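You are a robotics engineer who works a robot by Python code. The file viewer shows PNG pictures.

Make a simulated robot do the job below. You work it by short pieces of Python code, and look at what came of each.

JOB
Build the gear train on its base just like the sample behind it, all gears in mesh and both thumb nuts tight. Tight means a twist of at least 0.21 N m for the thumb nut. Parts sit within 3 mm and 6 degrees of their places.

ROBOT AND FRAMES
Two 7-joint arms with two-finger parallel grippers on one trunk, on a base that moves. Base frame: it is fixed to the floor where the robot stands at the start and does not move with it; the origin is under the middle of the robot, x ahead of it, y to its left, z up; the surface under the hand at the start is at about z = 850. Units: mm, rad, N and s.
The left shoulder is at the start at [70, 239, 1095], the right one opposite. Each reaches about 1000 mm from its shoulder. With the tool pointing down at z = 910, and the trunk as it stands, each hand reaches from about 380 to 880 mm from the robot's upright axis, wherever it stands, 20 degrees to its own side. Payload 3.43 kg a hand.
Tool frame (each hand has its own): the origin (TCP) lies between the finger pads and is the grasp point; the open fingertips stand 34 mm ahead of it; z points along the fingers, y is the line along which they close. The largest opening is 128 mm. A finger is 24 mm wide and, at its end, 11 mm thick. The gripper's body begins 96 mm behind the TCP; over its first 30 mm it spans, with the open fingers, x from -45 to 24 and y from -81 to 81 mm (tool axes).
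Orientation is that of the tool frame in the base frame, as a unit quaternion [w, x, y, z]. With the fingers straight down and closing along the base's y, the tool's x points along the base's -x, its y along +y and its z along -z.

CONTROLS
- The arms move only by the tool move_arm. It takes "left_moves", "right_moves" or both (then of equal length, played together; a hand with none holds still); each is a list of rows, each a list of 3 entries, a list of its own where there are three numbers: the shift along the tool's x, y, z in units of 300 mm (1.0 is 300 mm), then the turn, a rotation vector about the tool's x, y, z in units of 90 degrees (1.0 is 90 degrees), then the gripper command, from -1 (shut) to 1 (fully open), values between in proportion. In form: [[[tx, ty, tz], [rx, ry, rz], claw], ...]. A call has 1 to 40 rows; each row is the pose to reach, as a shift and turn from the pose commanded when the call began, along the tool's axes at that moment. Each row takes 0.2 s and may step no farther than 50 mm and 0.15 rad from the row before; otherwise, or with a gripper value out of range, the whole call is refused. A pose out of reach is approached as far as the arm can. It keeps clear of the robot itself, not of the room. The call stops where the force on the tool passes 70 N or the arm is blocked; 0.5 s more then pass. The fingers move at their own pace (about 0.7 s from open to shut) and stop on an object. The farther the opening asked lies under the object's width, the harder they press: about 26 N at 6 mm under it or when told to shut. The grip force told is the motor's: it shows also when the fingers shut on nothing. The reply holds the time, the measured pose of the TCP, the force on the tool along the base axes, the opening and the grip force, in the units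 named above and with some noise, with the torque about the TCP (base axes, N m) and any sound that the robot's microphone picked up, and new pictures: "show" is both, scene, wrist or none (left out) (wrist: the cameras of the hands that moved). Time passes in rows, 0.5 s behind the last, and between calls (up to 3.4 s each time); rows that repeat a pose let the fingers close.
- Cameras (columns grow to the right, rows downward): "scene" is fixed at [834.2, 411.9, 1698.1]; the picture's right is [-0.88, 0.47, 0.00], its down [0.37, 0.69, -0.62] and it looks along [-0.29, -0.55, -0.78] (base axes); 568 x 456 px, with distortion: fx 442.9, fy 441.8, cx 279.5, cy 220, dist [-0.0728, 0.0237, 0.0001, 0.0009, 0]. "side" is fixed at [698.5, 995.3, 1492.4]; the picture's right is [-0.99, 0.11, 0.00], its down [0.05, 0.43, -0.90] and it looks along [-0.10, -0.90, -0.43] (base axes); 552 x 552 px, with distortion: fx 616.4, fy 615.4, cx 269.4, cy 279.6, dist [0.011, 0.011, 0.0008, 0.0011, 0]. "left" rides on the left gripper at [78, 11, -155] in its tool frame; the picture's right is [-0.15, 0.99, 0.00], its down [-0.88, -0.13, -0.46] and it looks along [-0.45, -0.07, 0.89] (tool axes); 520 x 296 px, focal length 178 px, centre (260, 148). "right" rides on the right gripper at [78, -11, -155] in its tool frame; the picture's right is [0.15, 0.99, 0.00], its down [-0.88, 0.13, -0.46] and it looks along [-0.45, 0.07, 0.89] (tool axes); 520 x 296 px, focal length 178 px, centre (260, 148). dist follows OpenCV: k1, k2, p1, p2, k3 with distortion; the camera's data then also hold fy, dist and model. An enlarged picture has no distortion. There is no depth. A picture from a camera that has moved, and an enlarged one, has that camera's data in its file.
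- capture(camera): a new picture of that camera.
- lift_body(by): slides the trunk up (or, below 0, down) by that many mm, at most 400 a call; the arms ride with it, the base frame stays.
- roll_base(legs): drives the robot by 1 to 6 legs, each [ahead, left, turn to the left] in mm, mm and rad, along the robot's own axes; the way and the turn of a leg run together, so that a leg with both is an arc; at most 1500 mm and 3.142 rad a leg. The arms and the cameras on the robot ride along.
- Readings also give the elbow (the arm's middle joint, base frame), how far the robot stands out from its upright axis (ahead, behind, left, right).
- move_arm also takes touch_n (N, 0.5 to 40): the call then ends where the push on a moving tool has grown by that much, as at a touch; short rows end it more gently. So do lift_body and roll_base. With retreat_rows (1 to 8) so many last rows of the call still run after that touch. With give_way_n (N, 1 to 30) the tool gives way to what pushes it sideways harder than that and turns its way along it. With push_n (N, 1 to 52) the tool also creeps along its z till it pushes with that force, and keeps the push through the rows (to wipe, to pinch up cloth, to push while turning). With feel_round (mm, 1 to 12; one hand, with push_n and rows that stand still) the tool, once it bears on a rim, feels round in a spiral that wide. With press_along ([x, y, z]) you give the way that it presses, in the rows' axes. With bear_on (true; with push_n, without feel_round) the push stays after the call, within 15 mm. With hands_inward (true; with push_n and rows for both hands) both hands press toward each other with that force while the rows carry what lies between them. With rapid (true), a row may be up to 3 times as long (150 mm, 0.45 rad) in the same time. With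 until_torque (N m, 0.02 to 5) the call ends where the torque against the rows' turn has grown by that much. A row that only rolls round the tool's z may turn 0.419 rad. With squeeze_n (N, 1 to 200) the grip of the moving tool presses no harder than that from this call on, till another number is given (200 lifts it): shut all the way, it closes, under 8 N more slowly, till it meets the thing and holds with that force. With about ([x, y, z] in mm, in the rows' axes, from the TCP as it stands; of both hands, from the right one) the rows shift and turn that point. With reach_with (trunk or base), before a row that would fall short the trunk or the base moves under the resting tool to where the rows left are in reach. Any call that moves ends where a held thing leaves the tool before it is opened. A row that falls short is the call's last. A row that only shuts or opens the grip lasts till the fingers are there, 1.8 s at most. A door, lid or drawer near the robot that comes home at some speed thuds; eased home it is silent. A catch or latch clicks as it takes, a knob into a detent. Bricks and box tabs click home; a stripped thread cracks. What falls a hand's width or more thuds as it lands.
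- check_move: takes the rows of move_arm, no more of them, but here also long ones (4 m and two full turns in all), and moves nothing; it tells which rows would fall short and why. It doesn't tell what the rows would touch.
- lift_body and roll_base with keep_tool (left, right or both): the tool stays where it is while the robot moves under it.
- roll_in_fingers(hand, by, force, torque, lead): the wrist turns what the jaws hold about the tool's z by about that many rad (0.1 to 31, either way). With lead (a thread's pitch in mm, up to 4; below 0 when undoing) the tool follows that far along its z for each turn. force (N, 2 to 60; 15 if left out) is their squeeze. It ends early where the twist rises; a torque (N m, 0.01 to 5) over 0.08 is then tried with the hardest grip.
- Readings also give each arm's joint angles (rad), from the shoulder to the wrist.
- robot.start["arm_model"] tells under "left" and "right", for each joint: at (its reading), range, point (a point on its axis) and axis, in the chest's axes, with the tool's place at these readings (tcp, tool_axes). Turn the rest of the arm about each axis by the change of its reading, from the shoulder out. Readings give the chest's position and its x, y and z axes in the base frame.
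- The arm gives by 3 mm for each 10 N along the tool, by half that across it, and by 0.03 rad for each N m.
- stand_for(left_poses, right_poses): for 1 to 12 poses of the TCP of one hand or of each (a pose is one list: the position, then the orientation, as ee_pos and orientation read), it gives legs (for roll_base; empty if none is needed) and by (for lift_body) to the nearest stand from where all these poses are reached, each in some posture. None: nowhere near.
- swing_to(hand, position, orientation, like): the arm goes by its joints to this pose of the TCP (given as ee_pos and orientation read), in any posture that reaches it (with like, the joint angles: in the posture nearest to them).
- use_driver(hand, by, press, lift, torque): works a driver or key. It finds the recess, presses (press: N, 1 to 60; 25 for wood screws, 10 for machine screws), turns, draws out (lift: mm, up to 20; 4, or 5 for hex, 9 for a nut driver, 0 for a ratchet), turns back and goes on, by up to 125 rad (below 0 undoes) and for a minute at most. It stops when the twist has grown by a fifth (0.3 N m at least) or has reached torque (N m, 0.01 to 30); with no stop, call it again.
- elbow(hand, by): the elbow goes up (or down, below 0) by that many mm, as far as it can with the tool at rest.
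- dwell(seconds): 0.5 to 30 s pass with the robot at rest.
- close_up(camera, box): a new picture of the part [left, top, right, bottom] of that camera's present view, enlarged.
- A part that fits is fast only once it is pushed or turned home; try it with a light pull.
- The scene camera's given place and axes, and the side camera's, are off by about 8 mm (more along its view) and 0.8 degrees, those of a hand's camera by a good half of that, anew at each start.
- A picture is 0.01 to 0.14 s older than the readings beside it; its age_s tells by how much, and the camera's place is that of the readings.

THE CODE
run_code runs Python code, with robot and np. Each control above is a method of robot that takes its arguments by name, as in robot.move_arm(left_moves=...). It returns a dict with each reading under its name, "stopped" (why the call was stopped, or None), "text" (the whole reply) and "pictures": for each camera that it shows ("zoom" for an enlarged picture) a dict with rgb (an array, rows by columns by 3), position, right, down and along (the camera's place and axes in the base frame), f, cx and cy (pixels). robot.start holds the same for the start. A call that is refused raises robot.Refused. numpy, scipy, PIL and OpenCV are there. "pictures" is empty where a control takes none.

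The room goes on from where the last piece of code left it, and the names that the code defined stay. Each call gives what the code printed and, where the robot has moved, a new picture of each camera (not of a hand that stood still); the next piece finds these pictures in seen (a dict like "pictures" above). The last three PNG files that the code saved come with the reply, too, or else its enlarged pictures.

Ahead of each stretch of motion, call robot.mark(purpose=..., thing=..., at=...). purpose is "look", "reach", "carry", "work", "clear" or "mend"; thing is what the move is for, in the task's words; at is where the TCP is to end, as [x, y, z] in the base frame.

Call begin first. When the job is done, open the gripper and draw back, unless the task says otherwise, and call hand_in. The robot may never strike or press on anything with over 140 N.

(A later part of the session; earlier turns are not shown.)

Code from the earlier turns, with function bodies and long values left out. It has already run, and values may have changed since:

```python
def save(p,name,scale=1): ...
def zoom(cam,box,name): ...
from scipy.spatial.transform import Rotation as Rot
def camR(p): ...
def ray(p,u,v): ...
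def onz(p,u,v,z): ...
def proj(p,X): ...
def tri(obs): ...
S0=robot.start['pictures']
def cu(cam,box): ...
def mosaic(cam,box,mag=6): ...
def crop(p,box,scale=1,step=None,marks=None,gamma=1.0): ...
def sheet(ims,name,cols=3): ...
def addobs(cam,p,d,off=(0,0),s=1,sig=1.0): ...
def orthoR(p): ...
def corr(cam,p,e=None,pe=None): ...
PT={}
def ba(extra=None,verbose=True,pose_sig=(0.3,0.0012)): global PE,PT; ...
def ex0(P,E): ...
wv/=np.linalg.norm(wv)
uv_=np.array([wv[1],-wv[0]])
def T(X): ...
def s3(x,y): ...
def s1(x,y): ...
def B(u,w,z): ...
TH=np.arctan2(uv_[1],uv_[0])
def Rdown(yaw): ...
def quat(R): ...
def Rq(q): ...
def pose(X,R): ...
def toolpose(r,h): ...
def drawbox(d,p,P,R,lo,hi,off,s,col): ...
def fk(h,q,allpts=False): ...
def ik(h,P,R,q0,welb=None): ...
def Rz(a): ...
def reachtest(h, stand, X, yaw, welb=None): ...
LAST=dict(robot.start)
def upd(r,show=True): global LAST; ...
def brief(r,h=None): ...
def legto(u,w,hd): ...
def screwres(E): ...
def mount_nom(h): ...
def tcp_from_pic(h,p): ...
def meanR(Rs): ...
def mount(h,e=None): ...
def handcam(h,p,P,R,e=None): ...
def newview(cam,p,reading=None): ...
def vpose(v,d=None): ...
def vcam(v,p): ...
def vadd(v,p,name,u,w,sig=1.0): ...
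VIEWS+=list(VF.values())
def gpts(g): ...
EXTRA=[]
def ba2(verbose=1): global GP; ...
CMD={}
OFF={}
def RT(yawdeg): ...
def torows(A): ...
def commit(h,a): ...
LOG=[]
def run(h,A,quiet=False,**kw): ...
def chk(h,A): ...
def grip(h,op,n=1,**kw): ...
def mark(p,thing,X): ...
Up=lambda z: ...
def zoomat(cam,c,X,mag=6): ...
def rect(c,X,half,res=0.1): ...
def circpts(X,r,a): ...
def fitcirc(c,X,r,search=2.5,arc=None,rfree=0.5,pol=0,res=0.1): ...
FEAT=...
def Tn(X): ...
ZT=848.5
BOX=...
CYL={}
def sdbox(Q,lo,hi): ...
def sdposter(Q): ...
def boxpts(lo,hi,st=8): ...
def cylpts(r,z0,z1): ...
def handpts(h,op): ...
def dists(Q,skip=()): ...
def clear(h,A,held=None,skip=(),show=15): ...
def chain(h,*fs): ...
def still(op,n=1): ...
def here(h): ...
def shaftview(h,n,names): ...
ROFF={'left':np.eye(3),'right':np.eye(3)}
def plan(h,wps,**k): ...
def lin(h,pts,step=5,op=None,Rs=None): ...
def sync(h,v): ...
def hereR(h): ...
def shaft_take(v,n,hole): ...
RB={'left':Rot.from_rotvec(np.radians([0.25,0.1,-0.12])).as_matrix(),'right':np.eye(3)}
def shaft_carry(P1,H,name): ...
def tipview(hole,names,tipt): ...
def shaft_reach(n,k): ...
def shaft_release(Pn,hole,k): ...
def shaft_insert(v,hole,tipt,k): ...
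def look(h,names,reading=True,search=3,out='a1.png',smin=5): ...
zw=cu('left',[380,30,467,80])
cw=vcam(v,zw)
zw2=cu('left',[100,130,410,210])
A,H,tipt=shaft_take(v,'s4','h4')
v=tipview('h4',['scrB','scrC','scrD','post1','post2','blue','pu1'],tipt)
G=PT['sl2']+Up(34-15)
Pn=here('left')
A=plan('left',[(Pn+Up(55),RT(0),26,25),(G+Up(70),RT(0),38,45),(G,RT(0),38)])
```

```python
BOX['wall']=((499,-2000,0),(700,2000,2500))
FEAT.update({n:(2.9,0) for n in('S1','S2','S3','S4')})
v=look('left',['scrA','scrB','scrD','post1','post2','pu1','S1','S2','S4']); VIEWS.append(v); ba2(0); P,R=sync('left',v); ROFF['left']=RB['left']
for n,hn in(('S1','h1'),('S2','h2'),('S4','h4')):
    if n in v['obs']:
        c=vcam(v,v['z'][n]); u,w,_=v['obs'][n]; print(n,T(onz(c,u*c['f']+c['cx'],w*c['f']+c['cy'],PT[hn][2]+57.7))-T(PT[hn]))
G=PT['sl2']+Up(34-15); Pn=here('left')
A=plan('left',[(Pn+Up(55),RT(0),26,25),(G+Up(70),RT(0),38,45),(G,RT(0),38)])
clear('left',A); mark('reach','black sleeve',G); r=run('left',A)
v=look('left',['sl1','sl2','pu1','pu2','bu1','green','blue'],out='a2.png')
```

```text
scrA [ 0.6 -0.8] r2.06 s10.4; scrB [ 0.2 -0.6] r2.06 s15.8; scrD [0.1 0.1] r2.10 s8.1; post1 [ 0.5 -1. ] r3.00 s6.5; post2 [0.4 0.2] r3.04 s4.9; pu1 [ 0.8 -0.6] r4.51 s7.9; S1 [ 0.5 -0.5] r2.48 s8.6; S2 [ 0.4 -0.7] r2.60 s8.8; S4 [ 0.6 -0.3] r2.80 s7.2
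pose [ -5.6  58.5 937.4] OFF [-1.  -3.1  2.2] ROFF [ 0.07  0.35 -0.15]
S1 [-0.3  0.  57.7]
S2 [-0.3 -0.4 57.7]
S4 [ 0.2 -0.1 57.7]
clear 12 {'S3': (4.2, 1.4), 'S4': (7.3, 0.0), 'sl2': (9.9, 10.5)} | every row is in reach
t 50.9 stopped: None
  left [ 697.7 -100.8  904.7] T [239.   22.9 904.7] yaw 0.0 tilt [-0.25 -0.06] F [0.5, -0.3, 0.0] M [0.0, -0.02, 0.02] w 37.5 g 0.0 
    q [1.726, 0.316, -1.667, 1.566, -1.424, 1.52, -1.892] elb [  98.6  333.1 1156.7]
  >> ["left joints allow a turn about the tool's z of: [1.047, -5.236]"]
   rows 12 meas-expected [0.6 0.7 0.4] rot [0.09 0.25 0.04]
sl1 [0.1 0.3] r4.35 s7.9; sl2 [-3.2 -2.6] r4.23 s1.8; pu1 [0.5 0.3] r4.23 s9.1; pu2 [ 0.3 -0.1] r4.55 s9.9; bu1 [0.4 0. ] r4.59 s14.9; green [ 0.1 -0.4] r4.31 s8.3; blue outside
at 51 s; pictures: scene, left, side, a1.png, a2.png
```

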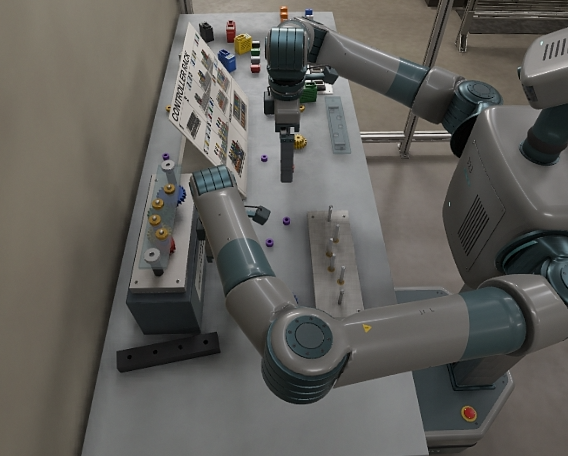

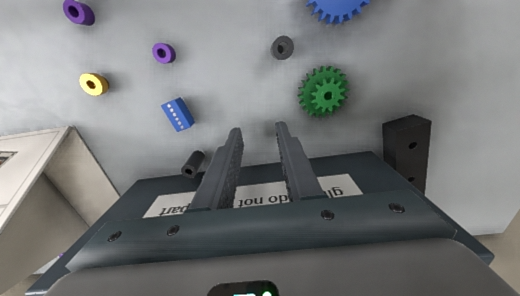

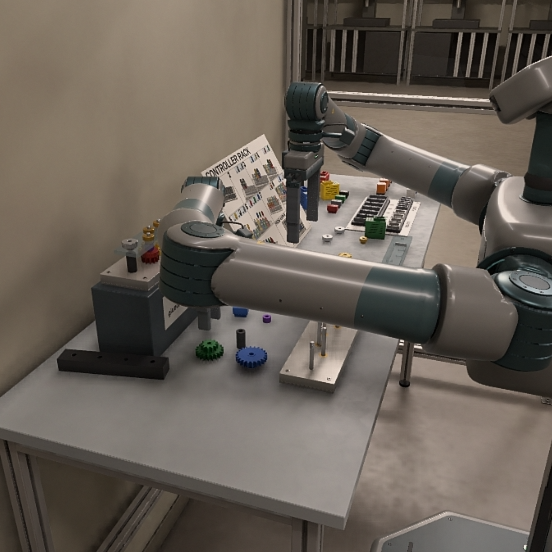

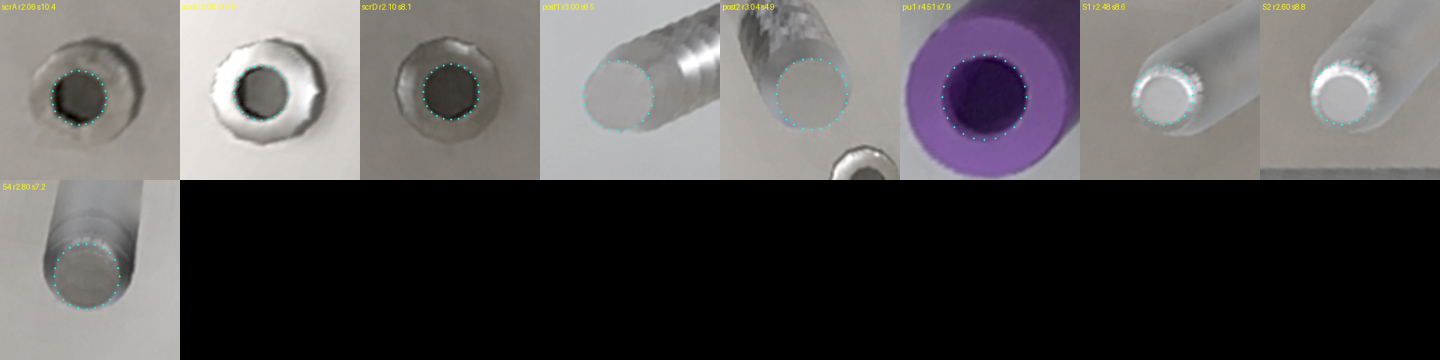

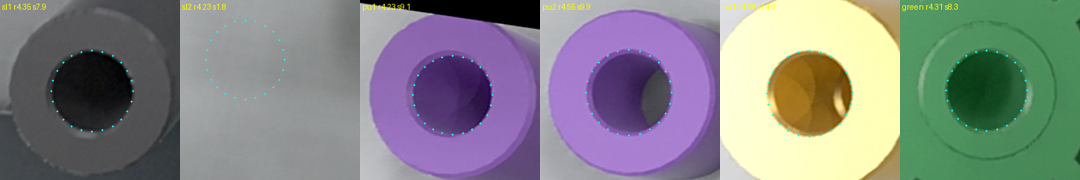

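```python
v['obs'].pop('sl2',None); VIEWS.append(v); ba2(1); P,R=sync('left',v); ROFF['left']=RB['left']
def renamept(n,old):
    for vv in VIEWS:
        if n in vv['obs']: vv['obs'][old]=vv['obs'].pop(n)
    PT[old]=PT[n].copy()
    for g_,f_ in EXTRA:
        if n in g_: g_[g_.index(n)]=old
renamept('sl2','sl2_old')
PT['sl2']=onz(vcam(v,v['p0']),283,48,PT['sl1'][2])
z=zoomat('left',vcam(v,v['p0']),PT['sl2']); c=vcam(v,z)
Y,rr,s,im=fitcirc(c,PT['sl2'],4.65,3,pol=1); Y2,rr2,s2,im2=fitcirc(c,Y,8.8,1.5,pol=0); print(T(Y),rr,s,T(Y2),rr2,s2)
PT['sl2']=Y
zs=zoomat('side',corr('side',S0['side']),Y); cz=corr('side',zs)
sheet([im,im2,crop(zs,[156,176,396,416],1,marks=proj(cz,[Y,Y-Up(36.5)]))],'a1.png',3)
```

```text
cost 225.1 GP [  23.55   52.69   28.9  -104.87   11.61   64.27   33.26]
scene [ -0.29  -2.45 -11.9 ] [-0.02 -0.4  -0.59] sd [0.96 0.89 0.92] [0.04 0.05 0.04]
side [-1.31  4.38 -2.45] [-0.05  0.2  -0.  ] sd [0.83 1.12 0.85] [0.04 0.04 0.04]
left [ 1.   -1.15  4.15] [-0.16 -0.01 -0.16] sd [0.1  0.36 0.93] [0.05 0.03 0.02]
right [-0.21 -0.91  6.85] [ 0.27  0.14 -0.06] sd [0.11 0.37 0.92] [0.06 0.03 0.03]
  left 5 rms 0.45 [] [-0.13  0.18  0.3 ] [ 0.2  0.4 -0.7]
pose [239.5  23.5 905.2] OFF [ 0.3 -2.1  3.1] ROFF [ 0.12  0.27 -0.04]
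[159.2  55.7 885.2] 4.830000000000001 6.052223 [159.2  55.6 885.2] 8.979999999999999 10.460975
at 51 s; pictures: a1.png
```

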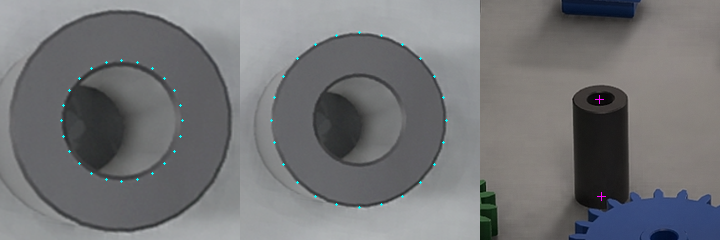

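```python
G=PT['sl2']+Up(34-14); Pn=here('left')
A=plan('left',[(Pn+Up(30)+(G-Pn)*0.3,RT(0),34,25),(G+Up(32),RT(0),32,15),(G,RT(0),32)])
clear('left',A); mark('mend','black sleeve, found at a new place',G); r=run('left',A)
FEAT.update(sl1=(9.0,0),sl2=(9.0,0))
v=look('left',['sl2','pu1','pu2','bu1','green','blue','scrA','scrC'])
```

```text
clear 7 {'sl2': (6.9, 5.4), 'blue': (7.7, 6.8), 'green': (11.3, 6.5)} | every row is in reach
t 52.9 stopped: None
  left [638.5 -37.3 904.4] T [158.2  54.7 904.4] yaw 0.0 tilt [-0.25 -0.06] F [0.3, 0.2, -0.1] M [0.02, 0.0, -0.01] w 31.8 g 0.0 
    q [1.751, 0.438, -1.67, 1.887, -1.424, 1.497, -1.695] elb [  82.6  384.6 1160.6]
  >> ["left joints allow a turn about the tool's z of: [1.222, -5.061]"]
   rows 7 meas-expected [-1.4 -0.5 -0.8] rot [0.09 0.25 0.04]
sl2 [-1.4  0.8] r8.86 s10.4; pu1 [-0.8  1.3] r4.59 s10.1; pu2 [-1.2  1.6] r4.27 s10.0; bu1 [-1.1  1.6] r4.59 s11.4; green [-2.8  2.9] r5.31 s2.0; blue [-1.1  0.6] r4.31 s7.0; scrA [-0.7  0.9] r2.10 s9.0; scrC outside
at 53 s; pictures: scene, left, side, a1.png
```

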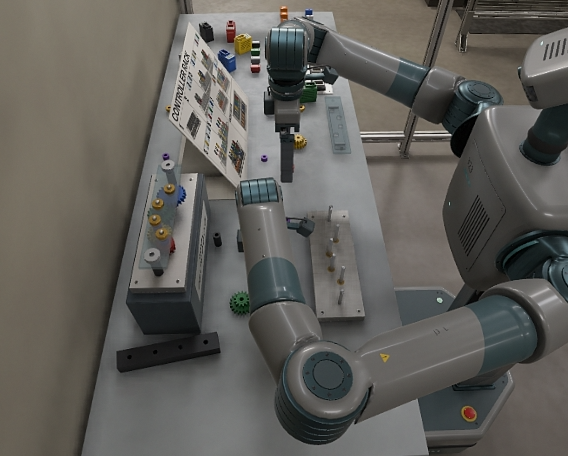

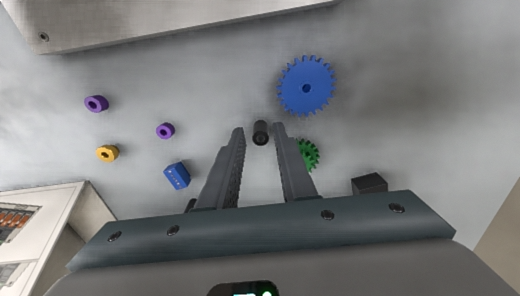

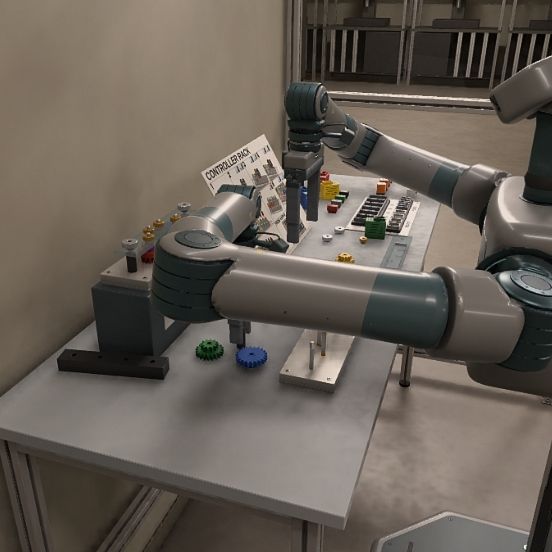

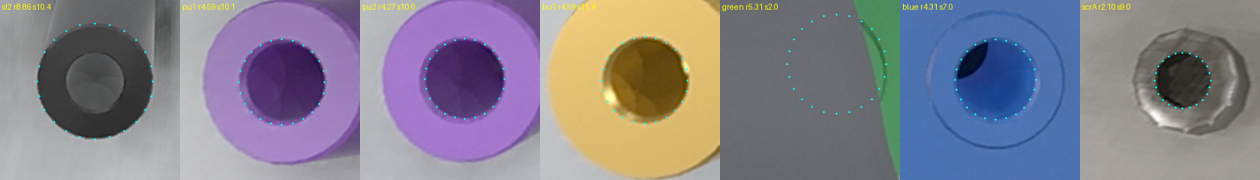

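```python
def take(h,v,n,wid,pre=6,squeeze=None):
    """centre on part n along the closing line while shutting; returns its top centre in the tool frame"""
    VIEWS.append(v); ba2(0); P,R=sync(h,v); c=vcam(v,v['z'][n]); u,w,_=v['obs'][n]
    Y=onz(c,u*c['f']+c['cx'],w*c['f']+c['cy'],PT[n][2]); top=R.T@(Y-P); print('top in tool',top)
    P1=P+R@[0,top[1],0]; kw={} if squeeze is None else dict(squeeze_n=squeeze)
    A=chain(h,lambda:lin(h,[P1],5,op=wid+pre),lambda:still(0)) if abs(top[1])>0.7 else still(0)
    r=run(h,A,**kw); CYL.pop(n,None); renamept(n,n+'_old'); top[1]=0; ROFF[h]=RB[h]
    return top
def inhand(h,v,top,r,pol=0,search=2,arc=None):
    P,R=vpose(v); X=P+R@top; z=zoomat(h,vcam(v,v['p0']),X); c=vcam(v,z)
    Y,rr,s,im=fitcirc(c,X,r,search,pol=pol,rfree=0.3,arc=arc); t=R.T@(Y-P); print('in hand',t.round(2),'r',round(rr,2),'s',round(s,1)); return t,im,z,c
def hoverview(h,names,top,r,height,target,pol=0,arc=None):
    v=look(h,names); VIEWS.append(v); ba2(0); P,R=vpose(v)
    t,im,z,c=inhand(h,v,top,r,pol,arc=arc); bot=P+R@t-Up(height); a=np.linspace(0,6.28,12,endpoint=False)
    zs=zoomat('side',corr('side',S0['side']),PT[target]); cz=corr('side',zs)
    pts=np.vstack([PT[target],PT[target]-Up(20),PT[target]-Up(40),circpts(bot,r,a),circpts(P+R@t,r,a)])
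    sheet([crop(z,[130,0,390,296],2,20,marks=proj(c,pts),gamma=0.7),crop(zs,[146,128,406,424],2,20,marks=proj(cz,pts),gamma=0.7),im],'a2.png',3)
    print('bottom-target',T(bot)-T(PT[target])); return v,t
top=take('left',v,'sl2',18)
Pn=here('left'); H=PT['post2']+Up(36.5+10)-RT(0)@top
A=plan('left',[(Pn+Up(45),RT(0),0,25),(B(60,100,H[2]+12),RT(0),0,50),(H+Up(10),RT(0),0,10),(H,RT(0),0)],acc=13)
clear('left',A,held=(18,cylpts(9,20,57)),skip=('table',))
mark('carry','black sleeve to the near post',H); r=run('left',A)
v,top=hoverview('left',['scrA','scrB','scrD','post1','S1','S2','S3','S4','pu1','blue'],top,8.9,36.5,'post2',arc=[(-50,50),(130,230)])
```

```text
pose [159.9  54.1 904.9] OFF [ 0.2 -3.9  2.8] ROFF [ 0.1   0.17 -0.02]
top in tool [ 0.956  1.641 19.704]
t 53.6 stopped: None
  left [639.5 -37.3 904.6] T [159.1  55.1 904.6] yaw 0.0 tilt [-0.25 -0.06] F [0.2, -1.2, 0.3] M [0.02, 0.0, 0.02] w 16.7 g 25.9 
    q [1.749, 0.443, -1.67, 1.892, -1.424, 1.497, -1.695] elb [  80.8  384.6 1160. ]
  >> ["left joints allow a turn about the tool's z of: [1.222, -5.061]"]
   rows 2 meas-expected [-1.1 -0.2 -0.3] rot [0.09 0.25 0.04]
clear 10 {'post2': (10.9, 10), 'blue': (13.1, 0.0), 'green': (13.9, 0.0)} | every row is in reach
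t 56.2 stopped: None
  left [521.7  81.4 990.6] T [  1.6 111.3 990.6] yaw 0.0 tilt [-0.25 -0.06] F [-0.8, -0.5, 0.0] M [-0.01, -0.05, -0.03] w 16.6 g 25.9 
    q [1.936, 0.602, -1.532, 2.361, -1.187, 1.529, -1.374] elb [  33.6  447.5 1229.6]
  >> ["left joints allow a turn about the tool's z of: [1.745, -5.061]"]
   rows 10 meas-expected [-0.8 -1.  -0.1] rot [0.09 0.25 0.04]
scrA [ 0.9 -1. ] r2.02 s9.6; scrB [ 0.7 -1. ] r2.02 s16.3; scrD [ 0.6 -0.4] r2.10 s10.0; post1 [ 0.9 -1.1] r3.00 s6.9; S1 [ 0.9 -0.8] r2.44 s9.4; S2 [ 0.7 -0.9] r2.52 s9.5; S3 [-0.1 -0.2] r2.56 s9.8; S4 [ 0.3 -0.7] r2.60 s10.5; pu1 [ 0.9 -1. ] r4.51 s8.1; blue [ 0.6 -0.2] r4.27 s8.4
in hand [ 0.6  -0.12 19.7 ] r 8.92 s 8.6
bottom-target [-0.4 -0.8  9.4]
at 56 s; pictures: scene, left, side, a1.png, a2.png
```

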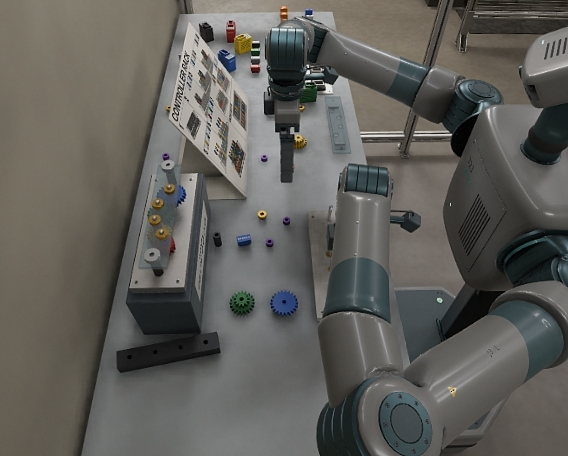

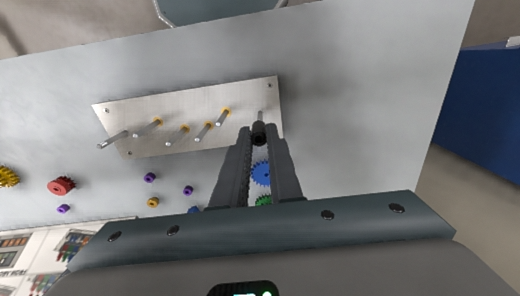

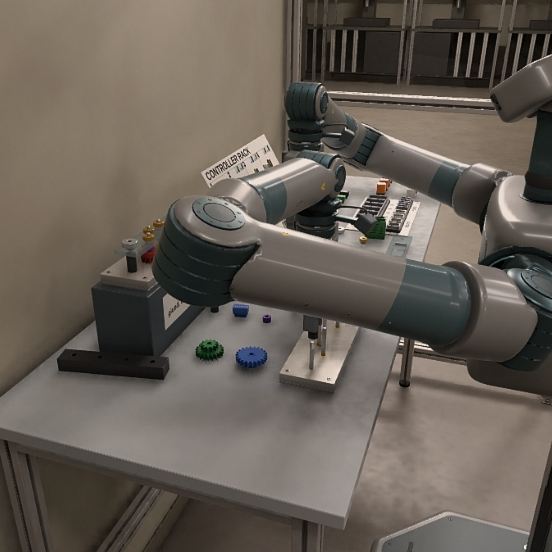

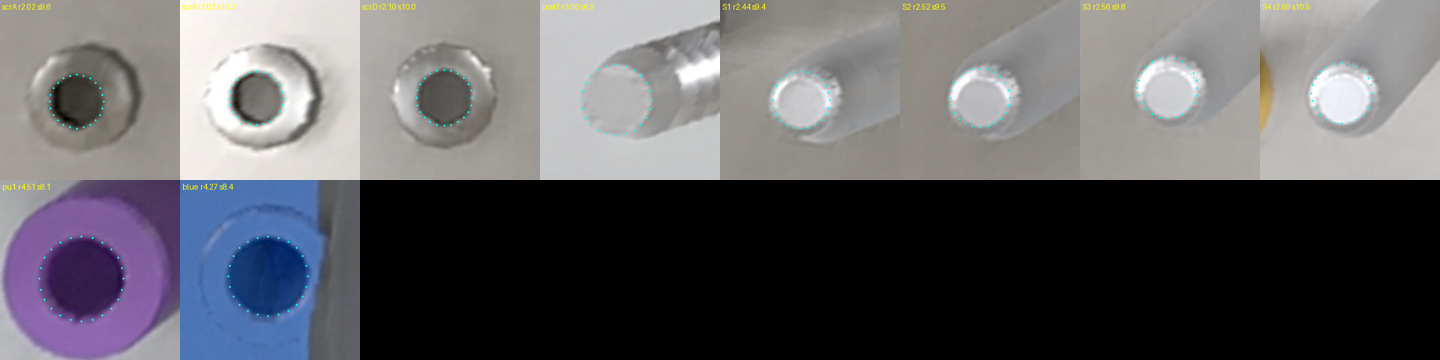

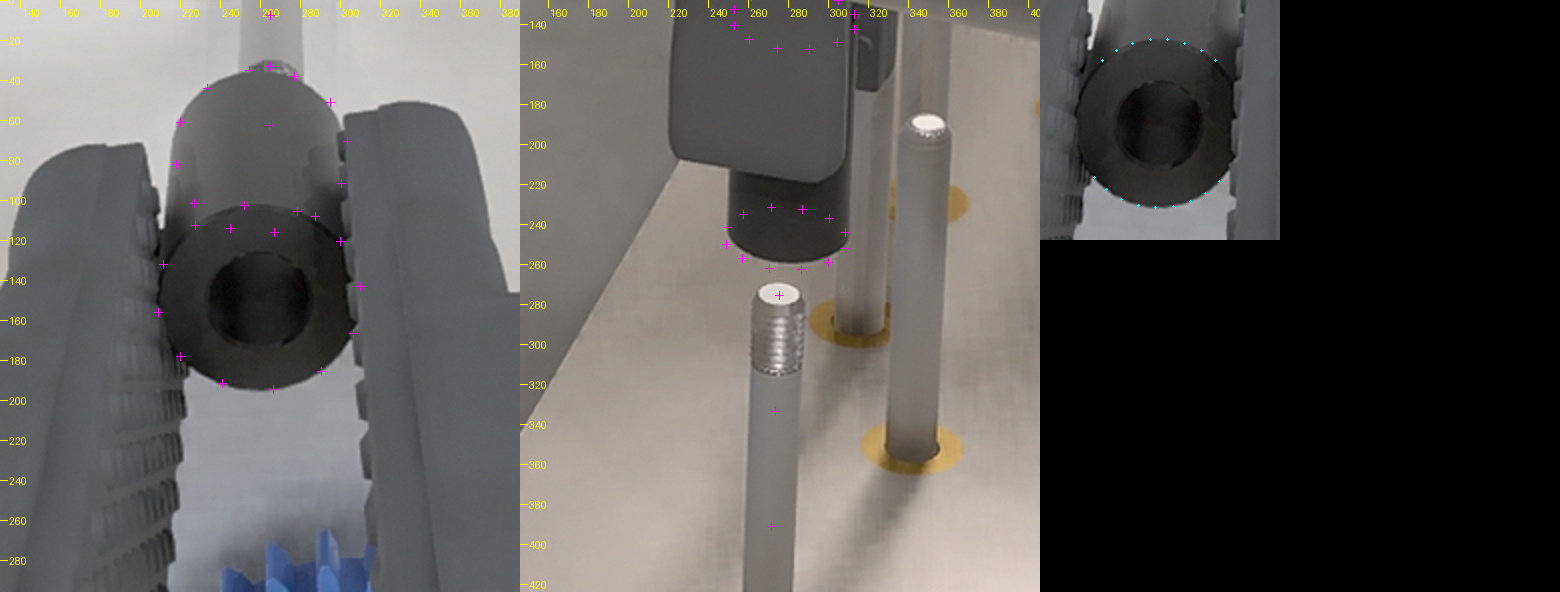

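```python
def put(h,v,top,height,target,zend,thing,touch=10,lead=4,over=3.5,R1=None):
    """slide the held ring down over the pin whose top is PT[target] until its bottom is at zend"""
    P,R=sync(h,v); R=R if R1 is None else R1; X=PT[target]-R@top+Up(height); E=X.copy(); E[2]+=zend-PT[target][2]
    mark('carry',thing,E)
    r=run(h,lin(h,[X+Up(lead),E-Up(over)],Rs=None if R1 is None else [R1,R1]),touch_n=touch)
    gap=r[h+'_ee_pos'][2]-E[2]; print('above its seat by',round(gap,1)); return E,gap
def release(h,E,op,thing):
    mark('clear',thing,E); d=E-here(h); d[:2]=0
    A=chain(h,lambda:lin(h,[here(h)+d],10),lambda:still(op)) if d[2]>1.5 else still(op)
    r=run(h,A); ROFF[h]=RB[h]; return r
ZB=PT['h2'][2]; print(ZB)
E,gap=put('left',v,top,36,'post2',ZB,'black sleeve down the near post')
```

```text
868.6826804545146
pose [  1.2 111.9 990.1] OFF [-0.6 -4.2  2.2] ROFF [ 0.21  0.24 -0.02]
t 57.8 stopped: stopped in row 5 (left hand): the force on the tool changed by as much as was asked; the commanded pose now lies on the row's line, as far along as the tool got
  left [523.   83.6 980.1] T [  1.8 113.8 980.1] yaw 0.0 tilt [-0.16 -0.2 ] F [0.0, -1.5, 0.2] M [-0.09, -0.07, 0.03] w 16.6 g 25.8 
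    q [1.923, 0.611, -1.552, 2.379, -1.215, 1.513, -1.372] elb [  31.4  449.8 1225.9]
  >> ["left joints allow a turn about the tool's z of: [1.745, -5.061]", "stopped in row 5 (left hand): the force on the tool changed by as much as was asked; the commanded pose now lies on the row's line, as far along as the tool got"]
   rows 15 meas-expected [0. 0. 0.] rot [-0.05  0.16  0.04]
above its seat by 55.7
at 58 s; pictures: scene, left, side
```

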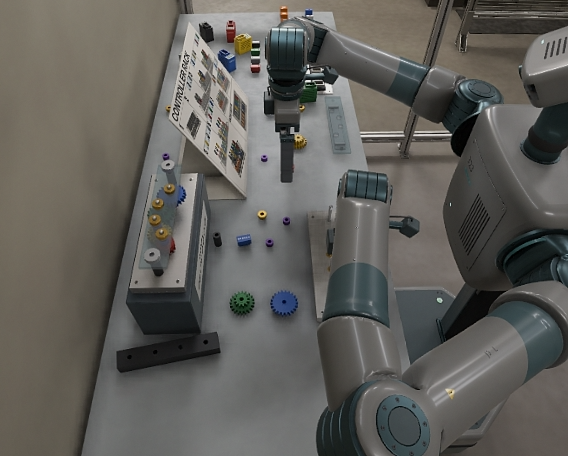

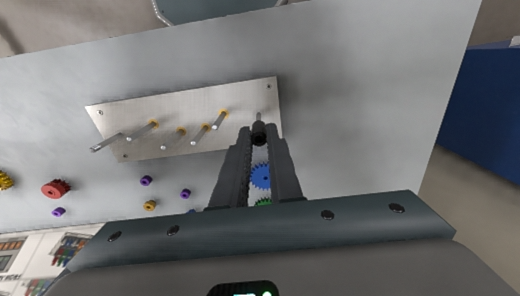

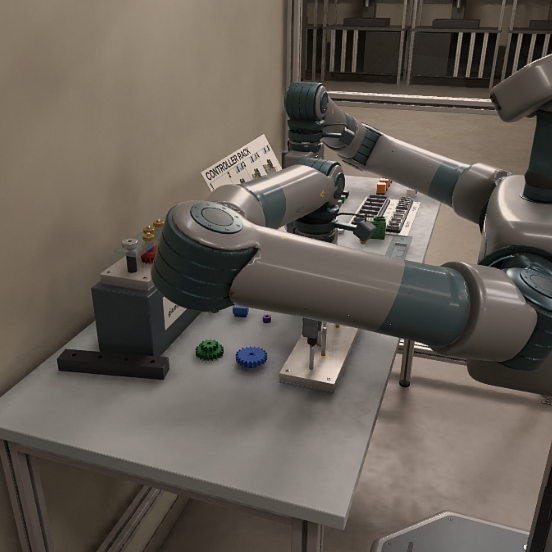

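```python
v,top=hoverview('left',['scrA','scrB','scrD','post1','S1','S2','S3','S4','pu1'],top,8.9,36,'post2',arc=[(-50,50),(130,230)])
P,R=vpose(v); print(T(P),np.degrees(R[:2,2]))
```

```text
scrA [1.5 0.7] r2.06 s9.8; scrB [1.6 0.6] r2.06 s15.9; scrD [1.2 0.6] r2.10 s8.9; post1 [1.5 0.6] r3.00 s6.8; S1 [1.4 0.6] r2.44 s9.2; S2 [1.4 0.7] r2.56 s9.5; S3 [0.5 1.2] r2.64 s9.5; S4 [1.  0.9] r2.56 s10.5; pu1 [1.7 1. ] r4.51 s7.9
in hand [ 0.6 -0.2 19.7] r 8.92 s 8.5
bottom-target [-0.5  1.5 -0.2]
[  1.1 114.2 980. ] [-0.172 -0.106]
at 58 s; pictures: a1.png, a2.png
```

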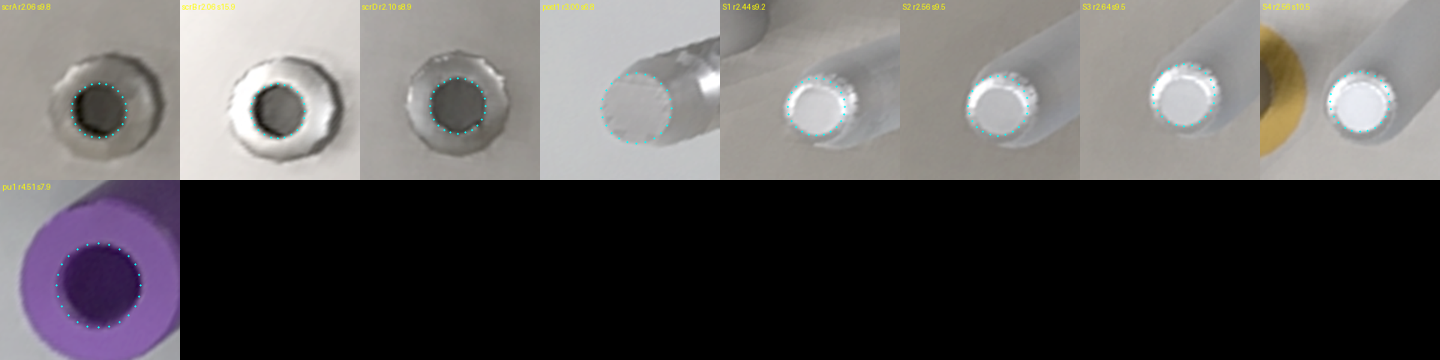

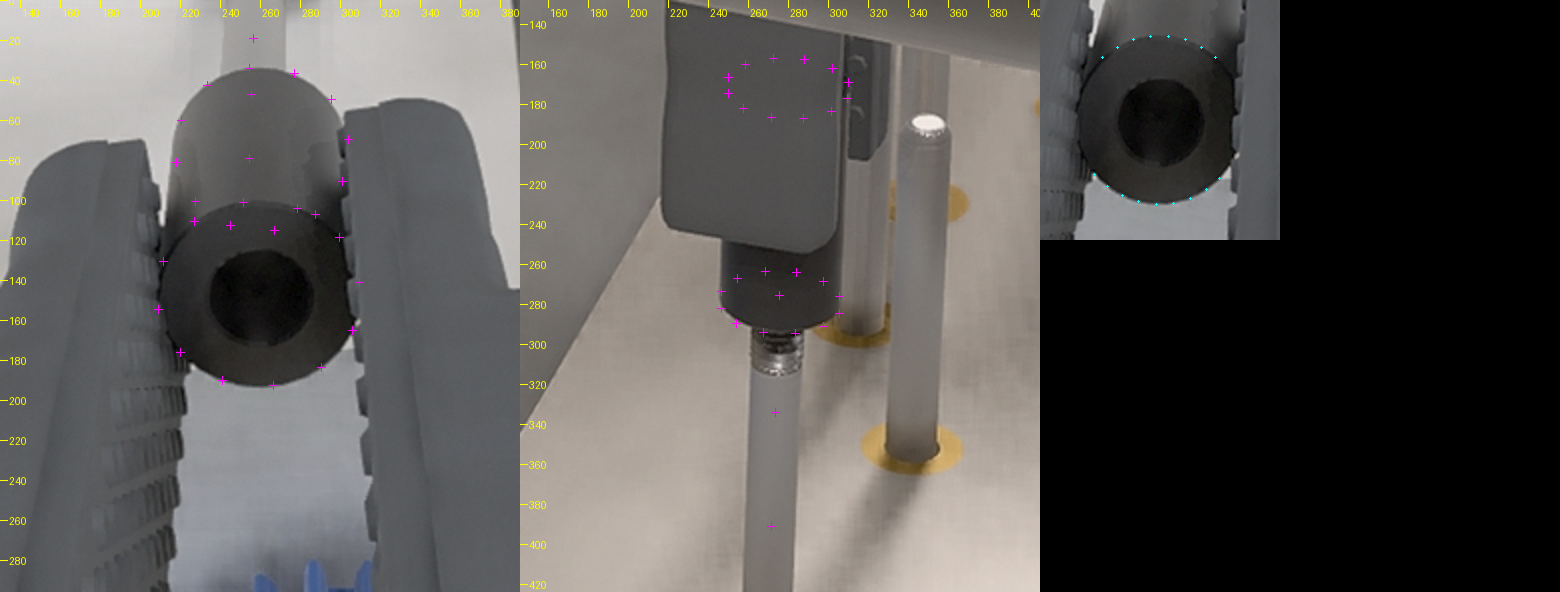

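```python
E,gap=put('left',v,top,36,'post2',ZB,'black sleeve down the near post',lead=0.3,touch=12)
```

```text
pose [  1.1 114.2 980. ] OFF [-1.  -3.5  2.1] ROFF [ 0.04  0.17 -0.05]
t 59.1 stopped: stopped in row 4 (left hand): the force on the tool changed by as much as was asked; the commanded pose now lies on the row's line, as far along as the tool got
  left [523.3  83.6 980.4] T [  2.1 114.  980.4] yaw 0.0 tilt [-0.25 -0.06] F [0.4, 0.3, -1.2] M [-0.04, 0.0, -0.04] w 16.6 g 25.7 
    q [1.92, 0.609, -1.546, 2.374, -1.213, 1.52, -1.372] elb [  33.9  449.8 1223.6]
  >> ["left joints allow a turn about the tool's z of: [1.745, -5.061]", "stopped in row 4 (left hand): the force on the tool changed by as much as was asked; the commanded pose now lies on the row's line, as far along as the tool got"]
   rows 13 meas-expected [0. 0. 0.] rot [0.09 0.25 0.04]
above its seat by 56.0
at 59 s; pictures: scene, side
```

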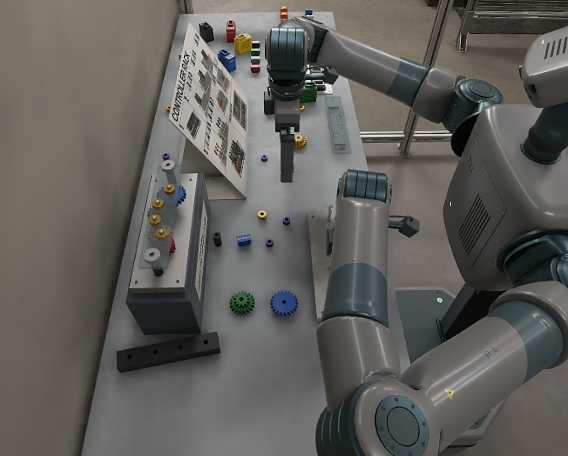

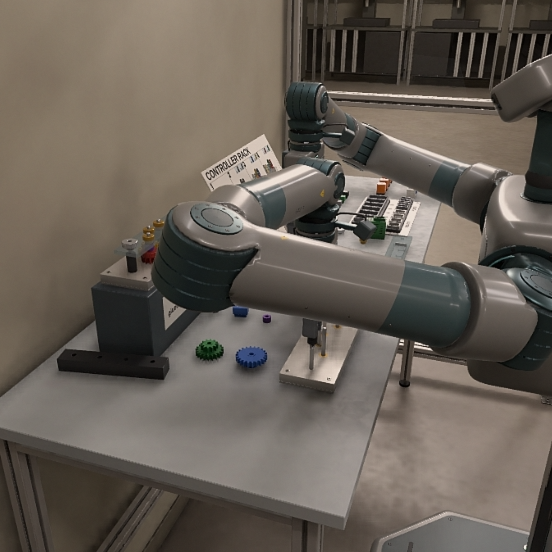

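```python
mark('work','feel the black sleeve onto the near post',E)
r=run('left',still(0,2),push_n=10,feel_round=3)
print(r['left_ee_pos'][2]-E[2])
```

```text
t 69.5 stopped: stopped in row 2 (left hand): it sank and bears again, or is held from two sides; the commanded pose is now the measured one
  left [521.6  80.8 924.1] T [  1.7 110.7 924.1] yaw -0.2 tilt [-0.1   0.61] F [-0.6, 6.6, 0.1] M [0.02, 0.0, 0.0] w 16.6 g 26.2 
    q [1.803, 0.588, -1.604, 2.405, -1.361, 1.503, -1.328] elb [  51.5  441.5 1180.7]
  >> ["left joints allow a turn about the tool's z of: [1.745, -4.712]", 'the left tool went since the first touch: [0.6, -1.4, 0.0]', 'stopped in row 2 (left hand): it sank and bears again, or is held from two sides; the commanded pose is now the measured one']
   rows 2 meas-expected [0. 0. 0.] rot [ 0.76  0.1  -0.18]
-0.2839830600868254
at 69 s; pictures: scene, left, side
```

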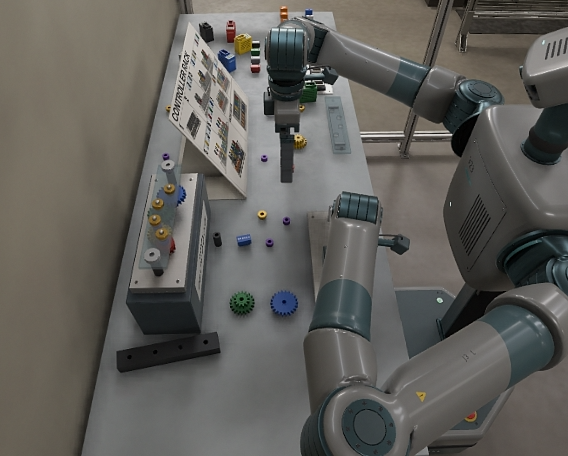

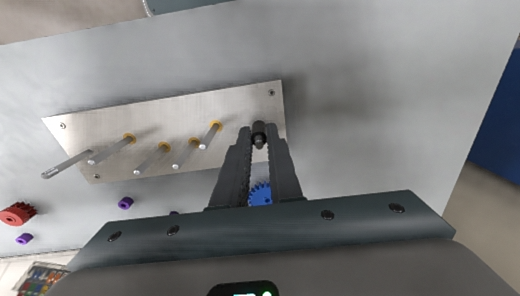

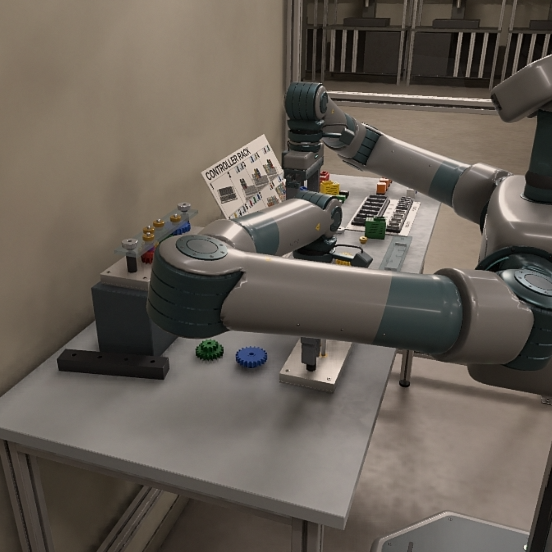

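```python
def run(h,A,quiet=False,**kw):
    A=np.array(A); r=upd(robot.move_arm(**{h+'_moves':torows(A)},**kw)); commit(h,A[-1]); post(h,r,len(A),kw); return r
def post(h,r,n,kw={}):
    P,R=toolpose(r,h); st=r['stopped'] or ''
    if 'now the measured one' in r['text']: CMD[h]=(P,R); OFF[h]=np.zeros(3); ROFF[h]=np.eye(3); RB[h]=np.eye(3)
    elif st or any(k in kw for k in('push_n','give_way_n')): CMD[h]=(P-OFF[h],CMD[h][1])
    e=P-CMD[h][0]-OFF[h]; LOG.append((h,r)); brief(r,h); print('   rows',n,'meas-expected',e.round(1),'rot',np.degrees(Rot.from_matrix(R@CMD[h][1].T).as_rotvec()).round(2))
def run2(AL,AR,**kw):
    r=upd(robot.move_arm(left_moves=torows(AL),right_moves=torows(AR),**kw)); commit('left',AL[-1]); commit('right',AR[-1]); post('left',r,len(AL),kw); post('right',r,len(AR),kw); return r
def pad(A,n): return np.vstack([A]+[A[-1:]]*(n-len(A)))
def brief(r,h=None):
    for hh in ([h] if h else ['left','right']):
        P,R=toolpose(r,hh); tilt=np.degrees([R[:2,2]@uv_,R[:2,2]@wv]); yaw=np.degrees(np.arctan2(-R[1,0],-R[0,0])-TH)
        print('t',r.get('time'),hh,'T',T(P),'yaw %.1f'%((yaw+180)%360-180),'tilt',tilt.round(2),'F',r[hh+'_contact_force'],'M',r[hh+'_moment'],'w',r[hh+'_gripper_width'],'g',r[hh+'_finger_force'],'\n    q',r[hh+'_joint angles'],'elb',T(r[hh+'_elbow']))
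    known=('time','left_','right_','trunk travel','robot x','stands out','chest ','left joints allow','right joints allow')
    ex=[l for l in r['text'].split('\n') if not l.startswith(known)]
    if ex: print('  >>',ex)
CMD['left']=toolpose(LAST,'left'); OFF['left']=np.zeros(3); RB['left']=ROFF['left']=np.eye(3)
r=release('left',E,34,'black sleeve')
PT['SL2']=np.array([*PT['post2'][:2],ZB+36]); CYL['SL2']=9
def RTt(yaw,tilt): return RT(yaw)@Rot.from_rotvec([0,-np.radians(tilt),0]).as_matrix()
R8=RTt(0,8); G=PT['sl1']-Up(8)-R8@[-2,0,26]; Pn=here('left')
AL=plan('left',[(Pn+Up(62),RT(0),34,22),(G+Up(62)-np.r_[12*uv_,0],R8,32,35),(G,R8,32)])
clear('left',AL)
Gy=PT['yellow']+Up(34-10.5)
AR=plan('right',[(Gy+Up(70),RT(-45),52,50),(Gy,RT(-45),52)])
clear('right',AR); print(T(PT['yellow']))
```

```text
t 70.4 left T [  1.7 110.6 924.6] yaw -0.2 tilt [-0.71  0.54] F [0.7, 0.0, 1.1] M [0.02, 0.0, -0.02] w 33.6 g 0.1 
    q [1.803, 0.59, -1.602, 2.405, -1.358, 1.503, -1.33] elb [  50.1  447.6 1185.8]
   rows 1 meas-expected [-0.1 -0.1  0.5] rot [0.19 0.31 0.  ]
clear 13 {'SL2': (6.4, 0.0), 'sl1': (7.0, 11.6), 'sbase': (7.7, 13), 'box': (10.0, 13), 'post2': (11.0, 2.0), 'S4': (13.4, 0.0)} | every row is in reach
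clear 11 {'yellow': (3.0, 11), 'table': (13.5, 11)} | every row is in reach
[  59.1 -410.9  872.5]
at 70 s; pictures: scene, left, side
```

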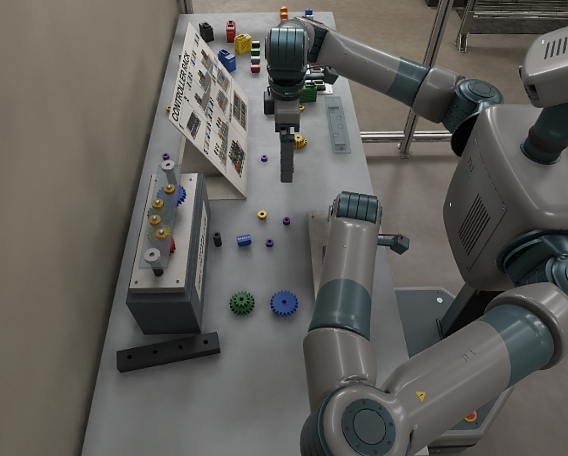

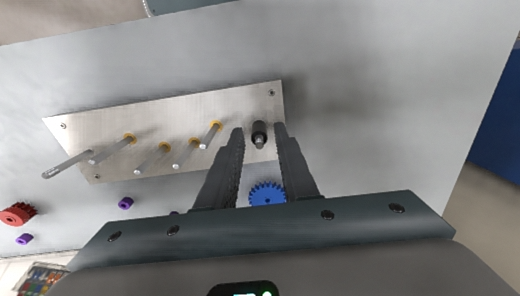

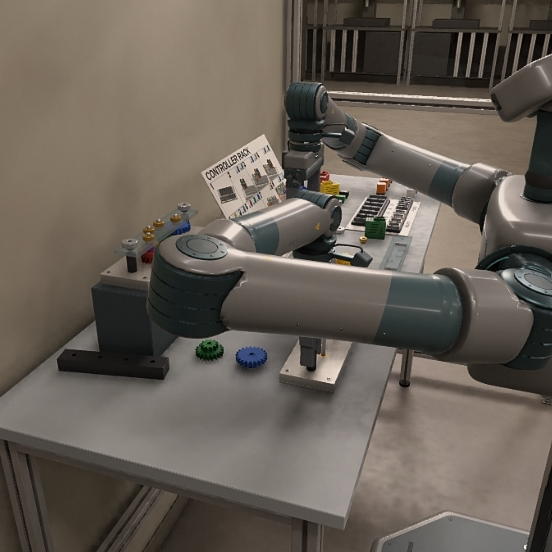

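```python
FEAT.update({n:(2.55,0) for n in('S1','S2','S3','S4')})
v=look('left',['scrB','scrD','post1','post2','S1','S2','S3','S4','pu1','pu3','red','blue']); VIEWS.append(v); ba2(1); P,R=vpose(v)
CMD['left']=(P,meanR([R,CMD['left'][1]])); Pn=P
AL=plan('left',[(Pn+Up(62),RT(0),34,22),(G+Up(62)-np.r_[12*uv_,0],R8,32,35),(G,R8,32)])
AR=plan('right',[(Gy+Up(80),RT(-45),54,40),(Gy+Up(35),RT(-45),54)],n=len(AL))
clear('left',AL); clear('right',AR)
mark('reach','second black sleeve (right hand makes room, toward the yellow gear)',G)
r=run2(AL,AR)
v=look('left',['sl1','pu1','pu2','bu1','green','pu3'],out='a2.png')
```

```text
scrB [ 0.  -1.1] r2.02 s17.0; scrD [-0.2 -0.8] r2.10 s8.8; post1 [ 0.2 -1.3] r3.00 s6.4; post2 [-0.1 -0.7] r3.00 s7.0; S1 [ 0.2 -1.3] r2.33 s8.4; S2 [ 0.  -0.9] r2.57 s8.8; S3 [ 0.7 -1.9] r2.65 s8.6; S4 [-0.5 -0.7] r2.49 s9.1; pu1 [ 0.  -0.6] r4.19 s8.3; pu3 [ 0.4 -1. ] r4.07 s9.7; red [ 0.6 -1.6] r4.55 s9.7; blue [-0.4 -0.5] r4.23 s9.2
cost 1716.1 GP [  23.62   52.59   28.84 -104.85   11.61   64.24   33.27]
scene [ -0.72  -2.21 -11.62] [-0.01 -0.38 -0.62] sd [0.94 0.88 0.91] [0.04 0.05 0.04]
side [-1.55  4.23 -2.19] [-0.06  0.2  -0.03] sd [0.81 1.1  0.83] [0.03 0.04 0.04]
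left [ 0.98 -1.17  4.27] [-0.16  0.   -0.15] sd [0.1  0.36 0.93] [0.05 0.03 0.02]
right [-0.19 -0.92  6.96] [ 0.26  0.14 -0.06] sd [0.11 0.36 0.92] [0.06 0.03 0.03]
  left 23 rms 0.92 [('post1', [-3.4, 0.4])] [-0.46  0.47  0.2 ] [-0.1  2.4  0.7]
  left 6 rms 134.50 [('sl2_old', [-125.6, 448.7])] [ 0.26 -1.38  1.32] [ 0.9 -5.5 -1.1]
  left 12 rms 0.45 [] [ 0.48  0.48 -0.09] [ 0.3 -0.9 -1. ]
clear 13 {'sl1': (7.0, 11.9), 'SL2': (7.6, 0.0), 'sbase': (7.7, 13), 'box': (10.0, 13), 'post2': (12.2, 2.0), 'S4': (14.9, 0.0)} | every row is in reach
clear 13 {} | every row is in reach
t 74.2 left T [263.  -64.  901.6] yaw -0.0 tilt [7.96 0.05] F [-0.1, 0.1, 0.5] M [0.02, -0.02, 0.0] w 32.5 g 0.0 
    q [1.707, 0.131, -1.665, 1.445, -1.564, 1.477, -1.815] elb [ 111.6  254.8 1155.2]
   rows 13 meas-expected [ 0.2 -0.8 -0.9] rot [ 0.05 -0.01 -0.  ]
t 74.2 right T [  59.5 -410.3  931.6] yaw -45.2 tilt [0. 0.] F [-0.9, 0.9, -0.3] M [0.01, -0.02, 0.02] w 54.8 g 0.0 
    q [1.644, 1.292, -1.431, 2.189, -1.436, 1.728, -1.457] elb [-174.8 -645.8 1112.9]
   rows 13 meas-expected [0.5 0.3 0.6] rot [ 0.   0.  -0.2]
sl1 [-0.5  0.2] r8.86 s4.7; pu1 outside; pu2 outside; bu1 [-0.1  0.5] r4.59 s14.3; green [-0.1 -0.3] r4.27 s8.4; pu3 outside
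at 74 s; pictures: scene, right, left, side, a1.png, a2.png
```

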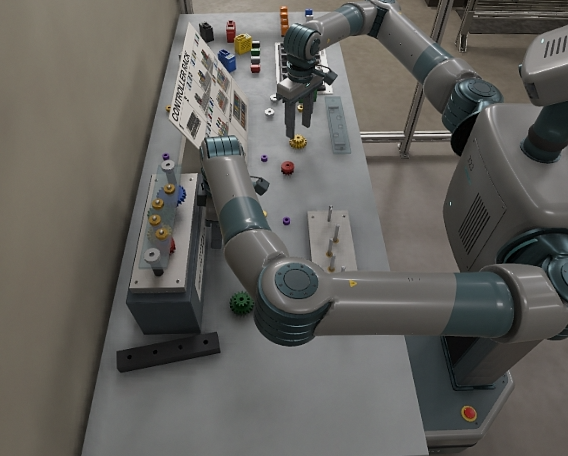

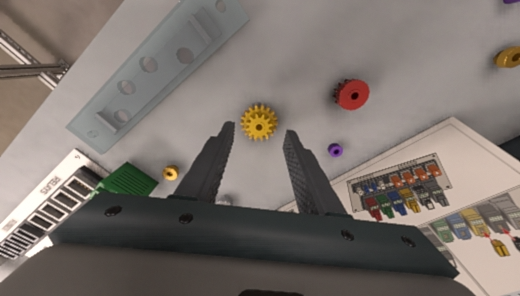

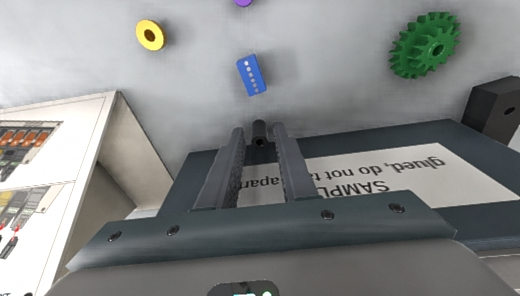

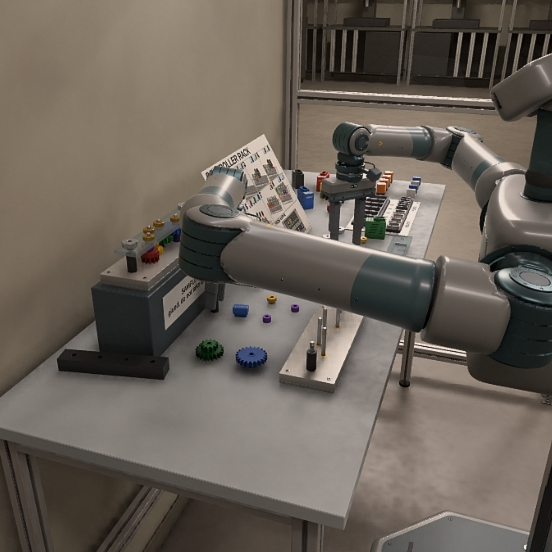

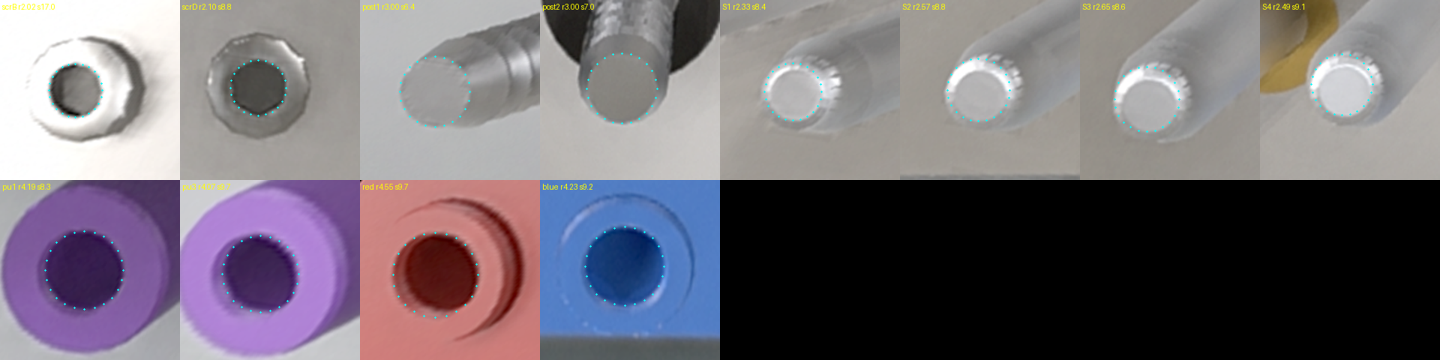

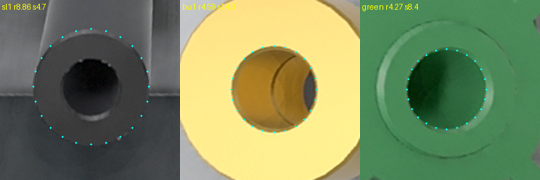

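```python
for vv in VIEWS:
    if vv['cam']=='left' and len(vv['obs'])==6 and 'sl2_old' in vv['obs'] and 'blue' in vv['obs']: vv['obs'].pop('sl2_old'); print('dropped')
v=look('left',['sl1','bu1','green'],smin=4)
vr=look('right',['yellow','red','pu3','bu1','bu2','nut1'],out='a2.png'); VIEWS.append(vr); VIEWS.append(v); ba2(1); VIEWS.pop()
for k in range(1,5): print(k,T(PT['S%d'%k])-T(PT['h%d'%k]))
print(T(PT['post1']),T(PT['post2']),T(PT['h1']))
```

```text
dropped
sl1 [-0.5  0.2] r8.86 s4.7; bu1 [-0.1  0.5] r4.59 s14.2; green [-0.1 -0.3] r4.27 s7.9
yellow [-1.  -0.8] r4.39 s9.0; red [-0.6 -1. ] r4.31 s8.2; pu3 [-0.6 -1. ] r4.27 s9.7; bu1 outside; bu2 [-0.9 -1. ] r4.27 s10.4; nut1 [-2.7  1.7] r4.03 s2.9
cost 270.9 GP [  23.59   52.68   28.89 -105.02   11.63   64.34   33.33]
scene [ -0.86  -2.56 -12.1 ] [-0.02 -0.36 -0.62] sd [0.91 0.86 0.83] [0.04 0.05 0.04]
side [-1.82  3.74 -2.75] [-0.08  0.22 -0.04] sd [0.76 1.08 0.75] [0.03 0.03 0.04]
left [ 1.01 -1.08  4.  ] [-0.13 -0.01 -0.15] sd [0.09 0.35 0.87] [0.05 0.03 0.02]
right [-0.21 -0.84  6.7 ] [ 0.29  0.14 -0.06] sd [0.1  0.36 0.86] [0.06 0.03 0.03]
  left 23 rms 0.90 [('post1', [-3.2, 0.4])] [-0.46  0.41  0.28] [0.1 2.  0.7]
  left 3 rms 0.28 [] [-0.04 -0.21  0.41] [ 0.2 -0.1  0.6]
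1 [ 0.  -0.1 57.5]
2 [ 0.1 -0.8 57. ]
3 [-0.8  0.2 57.6]
4 [-0.4  0.  58.3]
[   1.3 -110.8  924.3] [  0.8 112.5 924.7] [ -8.  -51.7 868.9]
at 74 s; pictures: a1.png, a2.png
```

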